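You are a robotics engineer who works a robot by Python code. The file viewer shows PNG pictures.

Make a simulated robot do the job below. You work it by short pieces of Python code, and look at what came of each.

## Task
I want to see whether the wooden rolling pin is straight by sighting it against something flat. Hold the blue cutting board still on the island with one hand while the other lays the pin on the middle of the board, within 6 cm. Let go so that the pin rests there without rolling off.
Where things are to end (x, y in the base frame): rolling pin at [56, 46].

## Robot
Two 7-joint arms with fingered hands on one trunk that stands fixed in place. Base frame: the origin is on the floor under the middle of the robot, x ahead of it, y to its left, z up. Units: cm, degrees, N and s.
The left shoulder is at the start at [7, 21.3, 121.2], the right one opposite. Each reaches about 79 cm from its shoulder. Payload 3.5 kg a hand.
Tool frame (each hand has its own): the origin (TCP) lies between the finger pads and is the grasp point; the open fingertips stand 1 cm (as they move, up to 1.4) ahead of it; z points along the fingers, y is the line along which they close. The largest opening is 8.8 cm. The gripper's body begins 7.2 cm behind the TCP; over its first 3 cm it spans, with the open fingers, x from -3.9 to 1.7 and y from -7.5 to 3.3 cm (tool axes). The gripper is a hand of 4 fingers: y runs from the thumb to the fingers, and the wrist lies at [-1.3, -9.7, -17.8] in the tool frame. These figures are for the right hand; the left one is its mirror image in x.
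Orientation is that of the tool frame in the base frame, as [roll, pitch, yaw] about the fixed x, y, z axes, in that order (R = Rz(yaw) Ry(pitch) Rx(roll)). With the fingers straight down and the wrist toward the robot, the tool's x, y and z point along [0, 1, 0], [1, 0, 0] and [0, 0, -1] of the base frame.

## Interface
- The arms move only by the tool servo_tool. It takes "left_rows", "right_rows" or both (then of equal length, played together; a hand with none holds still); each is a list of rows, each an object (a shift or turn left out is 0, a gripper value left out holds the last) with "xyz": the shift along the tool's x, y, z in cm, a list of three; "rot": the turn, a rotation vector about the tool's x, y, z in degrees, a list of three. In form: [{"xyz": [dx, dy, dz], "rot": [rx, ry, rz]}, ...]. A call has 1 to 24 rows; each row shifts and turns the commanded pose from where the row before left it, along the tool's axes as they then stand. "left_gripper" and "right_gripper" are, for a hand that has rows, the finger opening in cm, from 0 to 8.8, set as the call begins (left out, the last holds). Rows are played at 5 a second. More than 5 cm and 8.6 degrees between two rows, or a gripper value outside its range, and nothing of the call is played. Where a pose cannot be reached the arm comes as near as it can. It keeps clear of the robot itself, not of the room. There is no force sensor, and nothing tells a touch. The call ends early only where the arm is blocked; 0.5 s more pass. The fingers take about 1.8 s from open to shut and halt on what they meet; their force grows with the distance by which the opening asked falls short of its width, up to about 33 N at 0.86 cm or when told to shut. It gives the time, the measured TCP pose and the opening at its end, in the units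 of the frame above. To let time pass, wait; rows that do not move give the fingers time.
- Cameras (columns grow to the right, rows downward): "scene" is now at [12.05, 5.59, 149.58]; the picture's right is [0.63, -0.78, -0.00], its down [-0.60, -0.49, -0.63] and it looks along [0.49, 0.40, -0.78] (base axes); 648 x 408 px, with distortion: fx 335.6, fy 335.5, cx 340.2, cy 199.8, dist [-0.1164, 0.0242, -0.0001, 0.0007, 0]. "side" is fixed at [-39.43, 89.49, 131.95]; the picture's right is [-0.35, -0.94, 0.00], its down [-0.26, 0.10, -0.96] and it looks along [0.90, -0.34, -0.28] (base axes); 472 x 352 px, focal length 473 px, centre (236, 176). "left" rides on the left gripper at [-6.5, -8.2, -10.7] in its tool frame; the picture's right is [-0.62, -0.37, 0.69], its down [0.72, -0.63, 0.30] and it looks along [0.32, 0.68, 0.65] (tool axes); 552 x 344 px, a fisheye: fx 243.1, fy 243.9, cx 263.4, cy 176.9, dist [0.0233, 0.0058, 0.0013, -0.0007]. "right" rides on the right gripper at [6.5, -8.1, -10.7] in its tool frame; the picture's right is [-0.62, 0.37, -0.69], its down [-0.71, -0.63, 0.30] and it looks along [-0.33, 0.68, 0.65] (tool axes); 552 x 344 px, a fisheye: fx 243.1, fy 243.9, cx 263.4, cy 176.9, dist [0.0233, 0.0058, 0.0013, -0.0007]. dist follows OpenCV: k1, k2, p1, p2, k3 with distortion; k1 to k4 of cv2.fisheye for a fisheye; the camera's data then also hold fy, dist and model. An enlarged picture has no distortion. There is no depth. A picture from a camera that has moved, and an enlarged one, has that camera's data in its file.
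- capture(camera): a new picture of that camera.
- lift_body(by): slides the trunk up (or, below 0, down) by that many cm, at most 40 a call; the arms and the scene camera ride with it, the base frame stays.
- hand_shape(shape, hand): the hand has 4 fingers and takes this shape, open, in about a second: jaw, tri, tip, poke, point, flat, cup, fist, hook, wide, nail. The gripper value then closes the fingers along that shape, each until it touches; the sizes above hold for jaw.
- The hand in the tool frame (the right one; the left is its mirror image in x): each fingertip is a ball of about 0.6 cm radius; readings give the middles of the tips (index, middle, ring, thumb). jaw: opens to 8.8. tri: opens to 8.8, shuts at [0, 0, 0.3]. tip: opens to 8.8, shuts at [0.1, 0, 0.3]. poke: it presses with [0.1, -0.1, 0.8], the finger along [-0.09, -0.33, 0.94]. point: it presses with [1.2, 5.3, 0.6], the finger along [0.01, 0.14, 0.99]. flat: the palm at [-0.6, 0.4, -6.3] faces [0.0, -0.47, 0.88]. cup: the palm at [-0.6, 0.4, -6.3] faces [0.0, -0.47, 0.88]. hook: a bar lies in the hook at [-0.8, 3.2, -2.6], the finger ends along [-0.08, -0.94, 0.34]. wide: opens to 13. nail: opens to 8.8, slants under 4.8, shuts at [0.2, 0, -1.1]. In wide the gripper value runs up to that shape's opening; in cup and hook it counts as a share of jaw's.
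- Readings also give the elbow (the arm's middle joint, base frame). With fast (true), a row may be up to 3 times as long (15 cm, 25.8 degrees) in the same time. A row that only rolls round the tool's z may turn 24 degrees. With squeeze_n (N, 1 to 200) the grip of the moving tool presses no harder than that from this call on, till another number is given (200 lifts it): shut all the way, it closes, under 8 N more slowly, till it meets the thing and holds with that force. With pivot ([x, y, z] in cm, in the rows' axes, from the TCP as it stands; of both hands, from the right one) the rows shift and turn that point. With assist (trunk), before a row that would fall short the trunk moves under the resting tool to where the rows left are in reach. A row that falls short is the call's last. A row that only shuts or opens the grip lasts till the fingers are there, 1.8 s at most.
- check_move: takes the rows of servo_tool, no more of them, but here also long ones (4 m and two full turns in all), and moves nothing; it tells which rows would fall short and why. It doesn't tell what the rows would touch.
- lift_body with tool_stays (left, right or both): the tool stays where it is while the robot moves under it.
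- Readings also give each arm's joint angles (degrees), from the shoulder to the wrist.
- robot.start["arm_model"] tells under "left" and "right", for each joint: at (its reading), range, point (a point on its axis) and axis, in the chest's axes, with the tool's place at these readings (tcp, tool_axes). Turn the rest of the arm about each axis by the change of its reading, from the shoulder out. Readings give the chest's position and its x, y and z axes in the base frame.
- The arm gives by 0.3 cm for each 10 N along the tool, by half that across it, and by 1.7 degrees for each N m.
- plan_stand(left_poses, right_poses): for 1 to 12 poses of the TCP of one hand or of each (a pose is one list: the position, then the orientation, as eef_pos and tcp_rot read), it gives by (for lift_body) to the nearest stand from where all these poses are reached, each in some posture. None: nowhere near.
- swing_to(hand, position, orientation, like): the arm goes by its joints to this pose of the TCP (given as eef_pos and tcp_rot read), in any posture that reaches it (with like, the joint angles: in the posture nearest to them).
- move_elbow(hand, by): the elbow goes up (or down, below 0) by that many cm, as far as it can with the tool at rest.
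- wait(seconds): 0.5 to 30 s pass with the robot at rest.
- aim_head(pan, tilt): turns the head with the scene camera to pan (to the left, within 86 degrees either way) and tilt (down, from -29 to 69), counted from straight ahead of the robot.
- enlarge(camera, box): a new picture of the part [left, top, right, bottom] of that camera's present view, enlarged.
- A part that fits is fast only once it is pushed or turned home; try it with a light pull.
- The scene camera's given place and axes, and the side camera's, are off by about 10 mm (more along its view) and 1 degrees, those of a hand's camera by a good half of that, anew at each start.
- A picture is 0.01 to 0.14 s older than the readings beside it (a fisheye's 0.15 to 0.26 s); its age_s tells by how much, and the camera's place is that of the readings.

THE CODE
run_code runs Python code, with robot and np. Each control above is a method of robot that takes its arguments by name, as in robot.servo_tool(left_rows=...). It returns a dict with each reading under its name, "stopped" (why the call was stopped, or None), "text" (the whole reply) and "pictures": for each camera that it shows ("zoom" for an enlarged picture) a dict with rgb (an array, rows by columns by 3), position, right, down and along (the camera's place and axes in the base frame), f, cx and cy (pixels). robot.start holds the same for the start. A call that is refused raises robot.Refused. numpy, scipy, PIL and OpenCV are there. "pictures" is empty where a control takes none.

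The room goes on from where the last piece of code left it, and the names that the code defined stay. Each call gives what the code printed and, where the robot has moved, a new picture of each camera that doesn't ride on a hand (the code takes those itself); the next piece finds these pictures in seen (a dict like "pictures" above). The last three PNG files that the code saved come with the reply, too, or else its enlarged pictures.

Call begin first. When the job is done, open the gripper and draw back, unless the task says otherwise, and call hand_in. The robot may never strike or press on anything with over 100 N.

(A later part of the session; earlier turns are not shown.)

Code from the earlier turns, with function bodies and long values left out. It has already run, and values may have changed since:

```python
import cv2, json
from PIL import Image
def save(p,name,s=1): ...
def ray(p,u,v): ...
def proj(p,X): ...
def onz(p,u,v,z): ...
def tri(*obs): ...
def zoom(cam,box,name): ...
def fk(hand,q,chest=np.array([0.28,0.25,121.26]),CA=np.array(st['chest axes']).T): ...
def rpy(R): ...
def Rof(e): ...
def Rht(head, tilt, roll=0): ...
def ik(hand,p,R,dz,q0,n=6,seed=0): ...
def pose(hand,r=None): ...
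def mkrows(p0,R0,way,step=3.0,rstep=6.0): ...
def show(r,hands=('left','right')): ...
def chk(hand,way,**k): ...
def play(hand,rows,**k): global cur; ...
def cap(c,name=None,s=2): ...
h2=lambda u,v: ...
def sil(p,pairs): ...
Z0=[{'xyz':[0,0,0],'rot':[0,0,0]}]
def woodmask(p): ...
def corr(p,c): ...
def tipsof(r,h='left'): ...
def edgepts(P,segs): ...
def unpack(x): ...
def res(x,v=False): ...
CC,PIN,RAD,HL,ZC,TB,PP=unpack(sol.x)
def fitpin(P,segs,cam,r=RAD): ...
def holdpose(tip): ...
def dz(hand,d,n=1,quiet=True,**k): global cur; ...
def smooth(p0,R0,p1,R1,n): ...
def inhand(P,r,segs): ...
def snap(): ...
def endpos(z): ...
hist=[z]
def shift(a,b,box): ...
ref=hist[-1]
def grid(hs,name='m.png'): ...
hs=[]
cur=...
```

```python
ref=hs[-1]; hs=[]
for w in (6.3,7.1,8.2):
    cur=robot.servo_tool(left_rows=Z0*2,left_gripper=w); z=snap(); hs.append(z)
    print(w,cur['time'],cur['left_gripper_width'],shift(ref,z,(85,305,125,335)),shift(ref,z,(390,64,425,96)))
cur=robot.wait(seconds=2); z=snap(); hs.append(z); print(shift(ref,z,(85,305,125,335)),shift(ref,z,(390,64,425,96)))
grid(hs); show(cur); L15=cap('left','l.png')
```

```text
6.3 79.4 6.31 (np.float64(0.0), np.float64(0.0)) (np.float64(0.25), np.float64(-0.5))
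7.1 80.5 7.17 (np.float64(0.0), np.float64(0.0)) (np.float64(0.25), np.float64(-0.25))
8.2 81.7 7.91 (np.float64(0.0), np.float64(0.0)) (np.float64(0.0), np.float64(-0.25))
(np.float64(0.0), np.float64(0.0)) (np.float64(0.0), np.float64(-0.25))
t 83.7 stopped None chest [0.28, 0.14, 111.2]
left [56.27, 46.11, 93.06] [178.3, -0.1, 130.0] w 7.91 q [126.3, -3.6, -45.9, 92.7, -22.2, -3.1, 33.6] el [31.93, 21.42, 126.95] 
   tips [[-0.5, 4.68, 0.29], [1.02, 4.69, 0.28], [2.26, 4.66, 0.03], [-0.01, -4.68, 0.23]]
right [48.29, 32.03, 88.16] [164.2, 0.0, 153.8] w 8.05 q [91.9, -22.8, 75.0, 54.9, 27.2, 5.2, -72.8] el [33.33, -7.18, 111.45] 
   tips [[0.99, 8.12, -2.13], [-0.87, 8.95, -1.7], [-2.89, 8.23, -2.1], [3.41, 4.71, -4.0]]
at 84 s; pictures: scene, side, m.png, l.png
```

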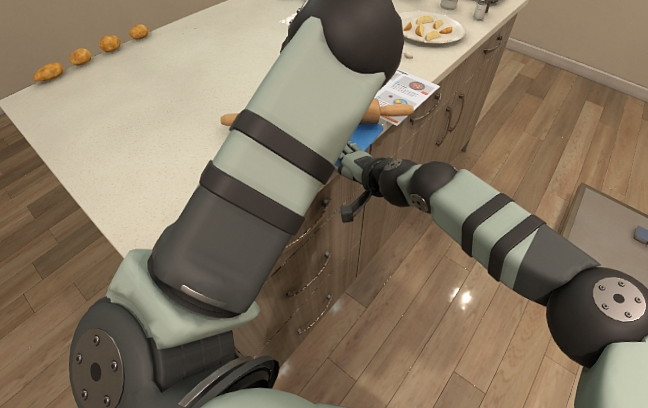

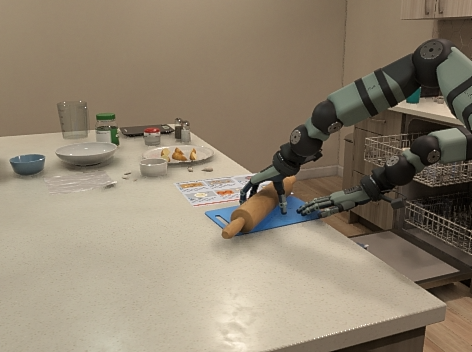

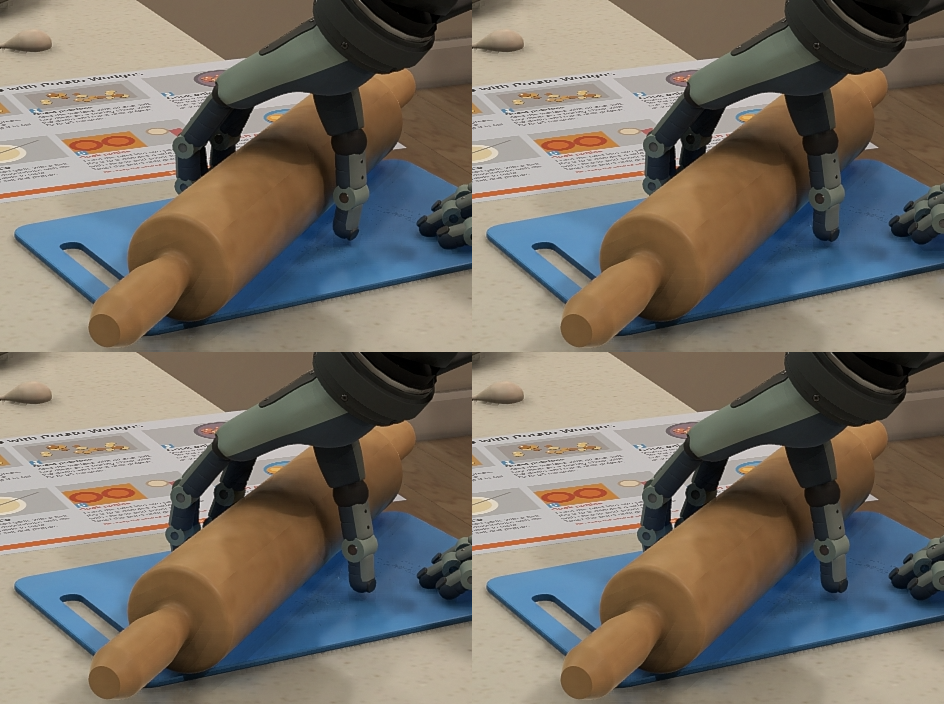

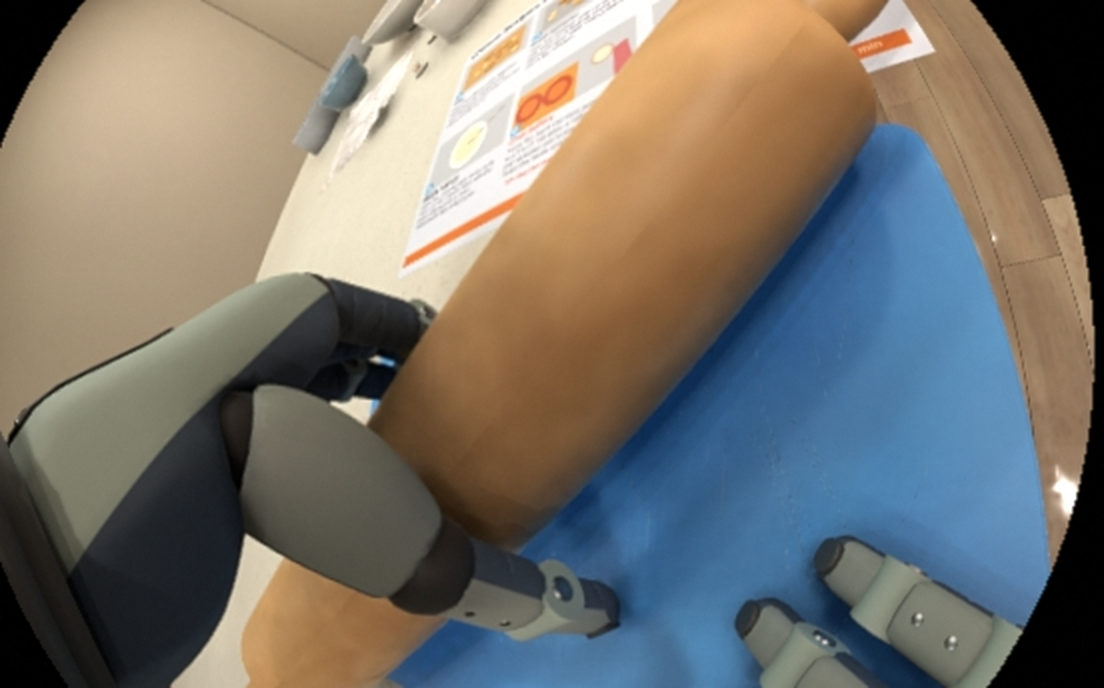

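```python
cur=robot.servo_tool(left_rows=Z0*2,left_gripper=8.8)
p,R=pose('left')
rows=smooth(p,R,p+[0,0,13],R,16); print(robot.check_move(left_rows=rows)['text'])
play('left',rows); show(cur,('right',))
z=snap(); print(shift(ref,z,(85,305,125,335)),shift(ref,z,(390,64,425,96))); save(z,'zs.png',2); L16=cap('left','l.png'); C16=cur
```

```text
every row is in reach
left fingertips at the last pose, as now bent (base frame): [[60.4, 48.9, 106.0], [59.6, 50.0, 105.9], [58.6, 51.2, 106.2], [52.6, 42.8, 105.8]]
t 92.9 stopped None chest [0.26, 0.13, 111.2]
left [56.39, 46.07, 106.04] [178.3, -0.1, 130.0] w 8.29 q [139.8, -4.5, -49.7, 86.6, -26.7, -21.3, 31.5] el [27.63, 21.37, 132.77] 
   tips [[-0.45, 4.95, 0.17], [0.9, 4.95, 0.3], [2.39, 5.02, -0.06], [-0.08, -4.97, 0.09]]
["left joints allow a turn about the tool's z of: [70.0, -90.0]"]
t 92.9 stopped None chest [0.26, 0.13, 111.2]
right [48.29, 32.02, 88.2] [164.2, 0.1, 153.8] w 0.0 q [91.9, -22.8, 75.0, 54.9, 27.2, 5.3, -72.8] el [33.33, -7.18, 111.45] 
   tips [[1.0, 8.2, -2.24], [-0.96, 8.95, -1.73], [-2.86, 8.19, -1.96], [3.41, 4.71, -4.0]]
(np.float64(0.0), np.float64(0.0)) (np.float64(-12.0), np.float64(-4.0))
at 93 s; pictures: scene, side, zs.png, l.png
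```

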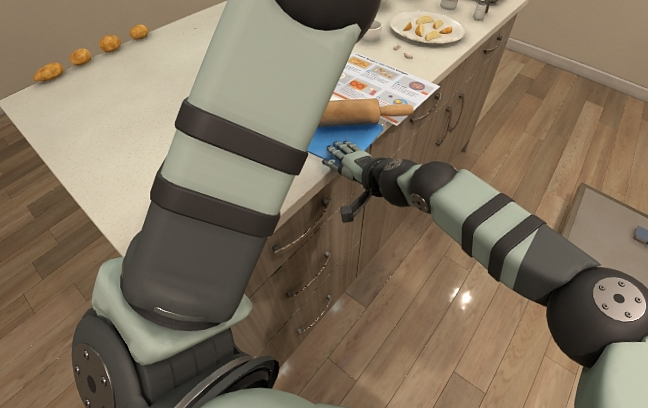

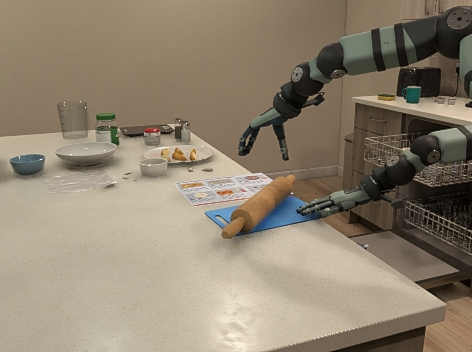

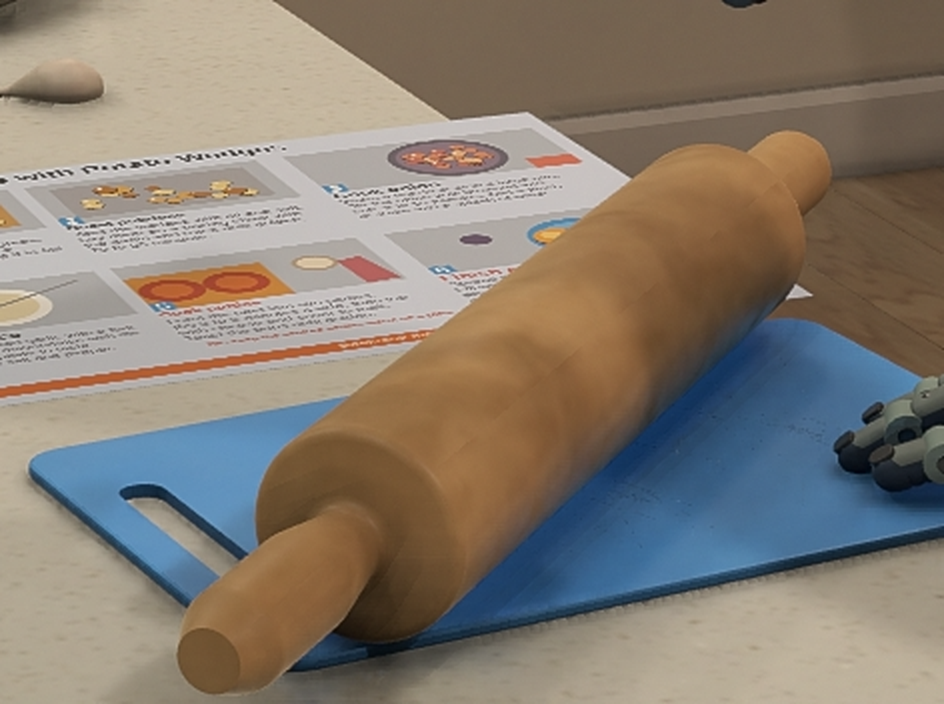

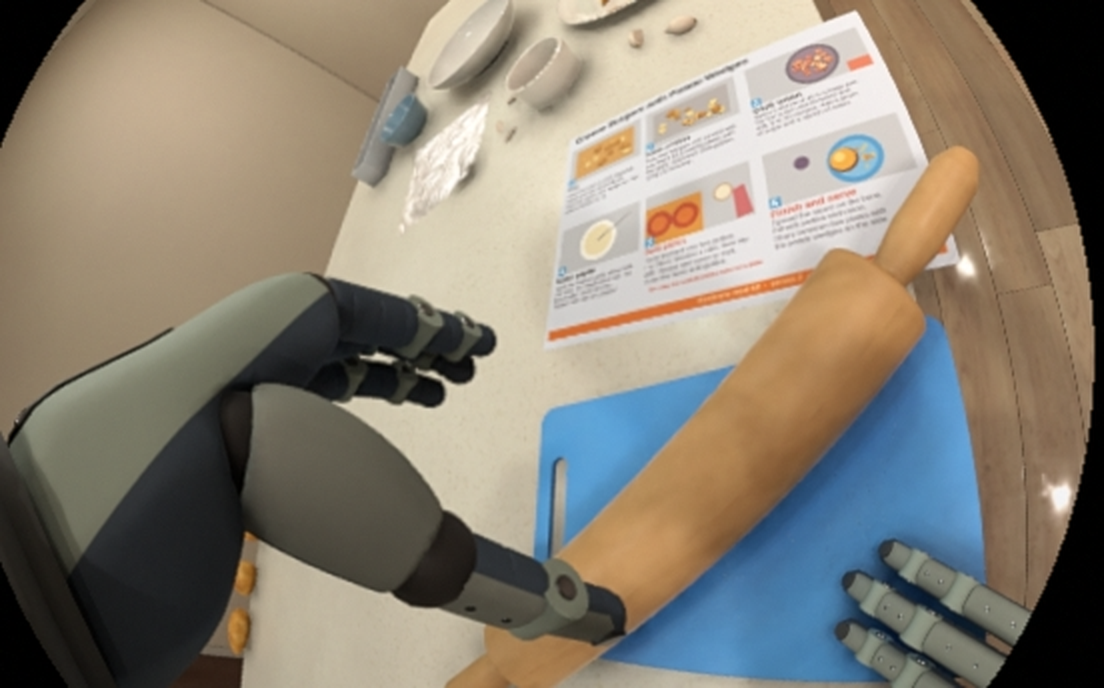

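```python
ref2=z
dz('right',1.6,8); z=snap(); print(shift(ref2,z,(85,305,125,335)),shift(ref2,z,(390,64,425,96)),shift(ref2,z,(15,220,70,260))); show(cur,('right',))
p,R=pose('right')
rows=mkrows(p,R,[(p+[0,-1,4],Rht(62,18)),(p+[-2,-16,12],Rht(45,18))],step=1.5,rstep=3); print(robot.check_move(right_rows=rows)['text'])
play('right',rows)
z=snap(); print(shift(ref2,z,(85,305,125,335)),shift(ref2,z,(390,64,425,96)),shift(ref2,z,(15,220,70,260))); save(z,'zs.png',2)
p,R=pose('left'); rowsL=smooth(p,R,[34,68,114],Rht(45,5),16); print(robot.check_move(left_rows=rowsL)['text'])
```

```text
(np.float64(0.0), np.float64(0.0)) (np.float64(-0.25), np.float64(-0.25)) (np.float64(0.0), np.float64(0.0))
t 95.0 stopped None chest [0.39, 0.25, 111.18]
right [48.34, 31.87, 89.43] [165.1, -0.1, 153.8] w 0.0 q [94.0, -23.1, 76.0, 54.8, 29.4, 4.0, -71.5] el [33.23, -7.21, 112.49] 
   tips [[1.0, 8.2, -2.24], [-0.89, 8.94, -1.61], [-2.86, 8.19, -1.96], [3.41, 4.71, -4.0]]
every row is in reach
right fingertips at the last pose, as now bent (base frame): [[50.6, 21.7, 106.1], [52.6, 21.0, 105.7], [53.3, 19.1, 105.9], [46.2, 20.7, 106.6]]
t 99.0 stopped None chest [0.32, 0.08, 111.25]
right [46.4, 15.92, 101.44] [161.9, -0.3, 135.1] w 0.0 q [108.1, 7.2, 91.3, 104.2, 54.9, 25.9, -40.1] el [34.96, -21.8, 120.54] 
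   tips [[1.0, 8.2, -2.24], [-0.89, 8.94, -1.61], [-2.86, 8.19, -1.96], [3.41, 4.71, -4.0]]
["right joints allow a turn about the tool's z of: [50.0, -120.0]"]
(np.float64(0.0), np.float64(0.0)) (np.float64(0.0), np.float64(-0.25)) (np.float64(0.0), np.float64(0.0))
every row is in reach
left fingertips at the last pose, as now bent (base frame): [[37.6, 71.1, 114.2], [36.7, 72.2, 114.1], [35.6, 73.2, 114.4], [30.4, 64.4, 113.4]]
at 99 s; pictures: scene, side, zs.png
```

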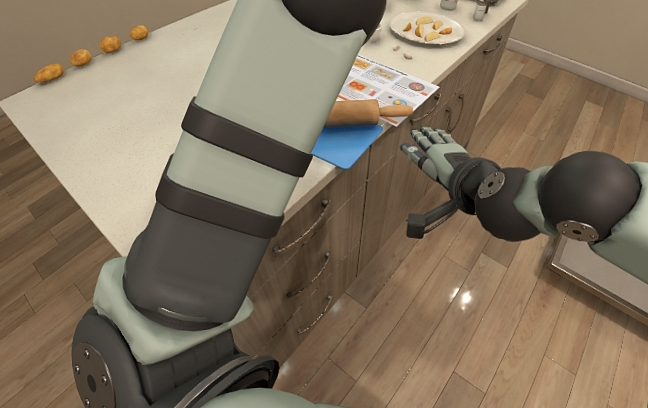

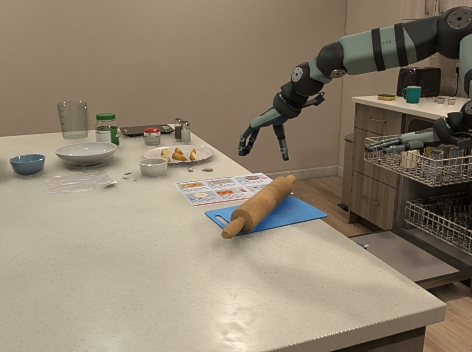

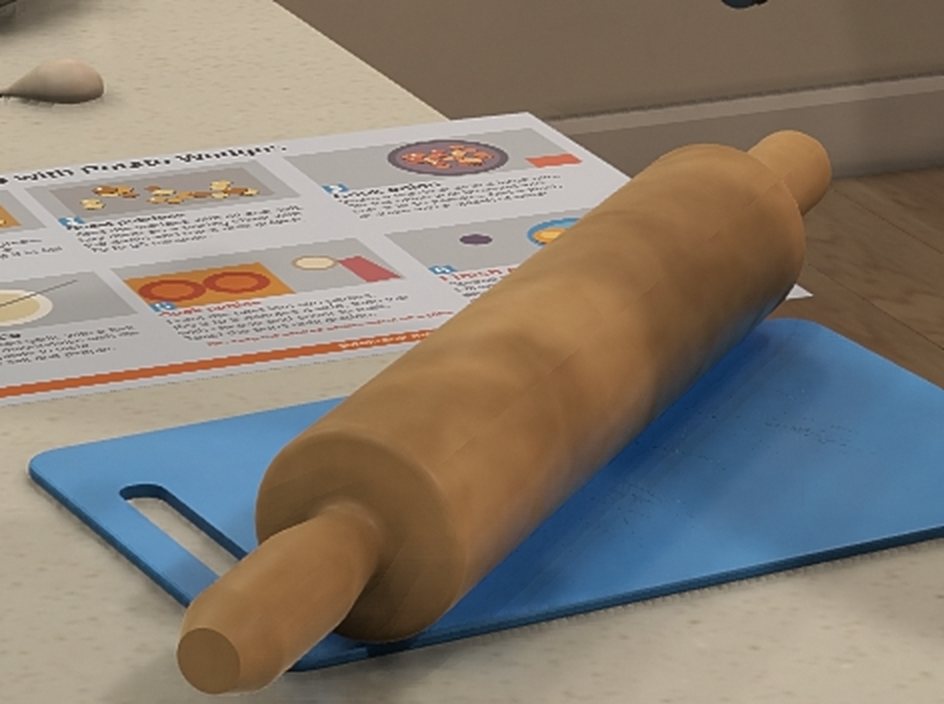

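```python
play('left',rowsL)
cur=robot.wait(seconds=10)
z=snap(); print(shift(ref2,z,(85,305,125,335)),shift(ref2,z,(390,64,425,96)),shift(ref2,z,(15,220,70,260)))
ZF=zoom('scene',[205,60,435,195],'zf.png'); save(ZF,'zf.png',2)
zs=corr(z,CC['side'])
a=onz(zs,*h2(208,660),94.55); b=onz(corr(L16,CC['left']),*h2(966,155),94.55); print(a.round(1),b.round(1),((a+b)/2).round(1),np.linalg.norm(a-b).round(1))
print('board corners predicted',(proj(corr(ZF,CC['scene']),np.c_[PP[:4],np.full(4,91.8)])*2).round(0))
print('pin ends predicted',(proj(corr(ZF,CC['scene']),[a,b])*2).round(0))
```

```text
t 102.6 stopped None chest [0.23, 0.12, 111.17]
left [33.62, 67.83, 114.09] [175.4, 0.2, 135.1] w 8.29 q [160.6, 20.3, -79.6, 80.5, -40.1, -27.9, 5.3] el [16.24, 34.07, 136.25] 
   tips [[-0.45, 4.95, 0.17], [0.9, 4.95, 0.3], [2.39, 5.02, -0.06], [-0.08, -4.97, 0.09]]
["left joints allow a turn about the tool's z of: [40.0, -120.0]"]
(np.float64(0.25), np.float64(-0.5)) (np.float64(0.0), np.float64(0.0)) (np.float64(0.0), np.float64(0.0))
zf.png (411, 648, 3) {'position': array([ 12.02,   5.66, 139.56]), 'right': array([ 6.286e-01, -7.777e-01, -1.000e-04]), 'down': array([-0.6049, -0.4889, -0.6286]), 'along': array([ 0.4888,  0.3952, -0.7777]), 'f': 912.3, 'cx': 382.8, 'cy': 409.7, 'age_s': 0.039}
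[41.4 61.5 94.6] [70.7 31.3 94.6] [56.  46.4 94.6] 42.1
board corners predicted [[ 281.  407.]
 [ 517.  220.]
 [1011.  418.]
 [ 807.  654.]]
pin ends predicted [[ 110.  381.]
 [1174.  320.]]
at 113 s; pictures: scene, side, zf.png
```

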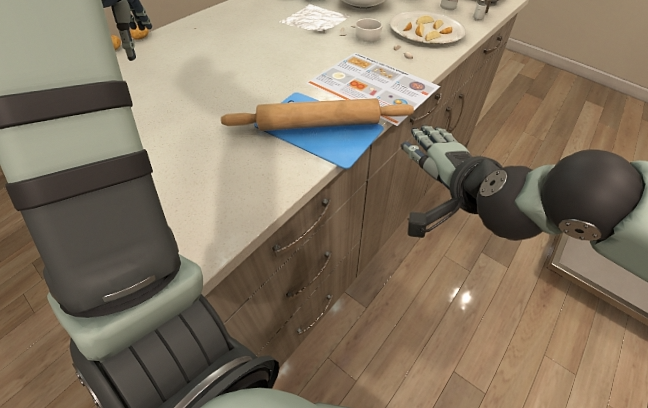

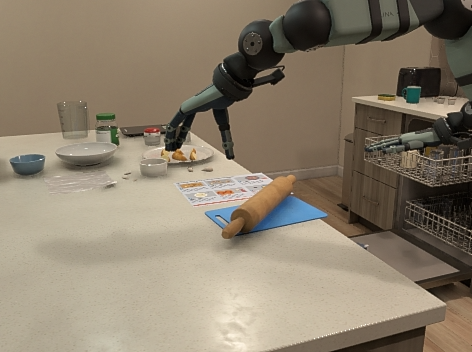

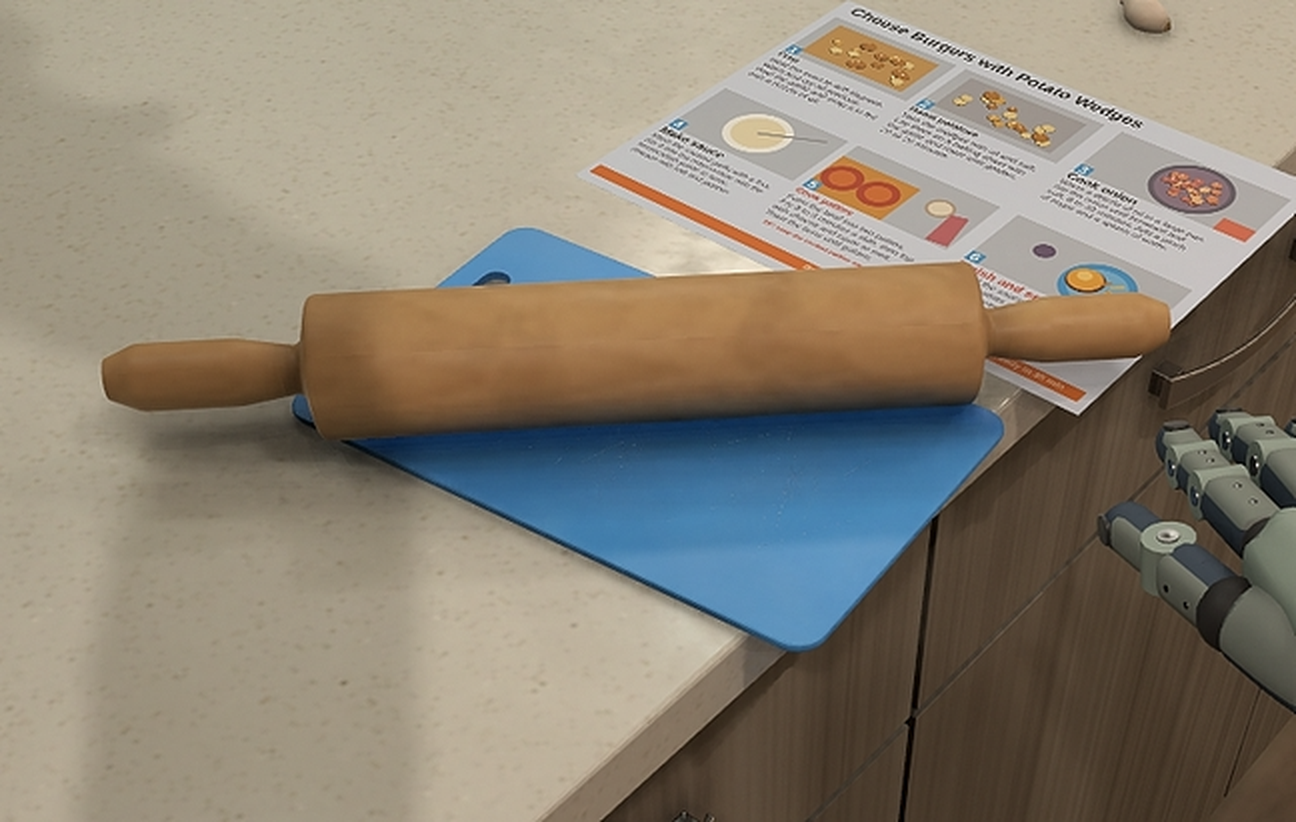

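Request:
hand_in()

```text
Handed in.
```

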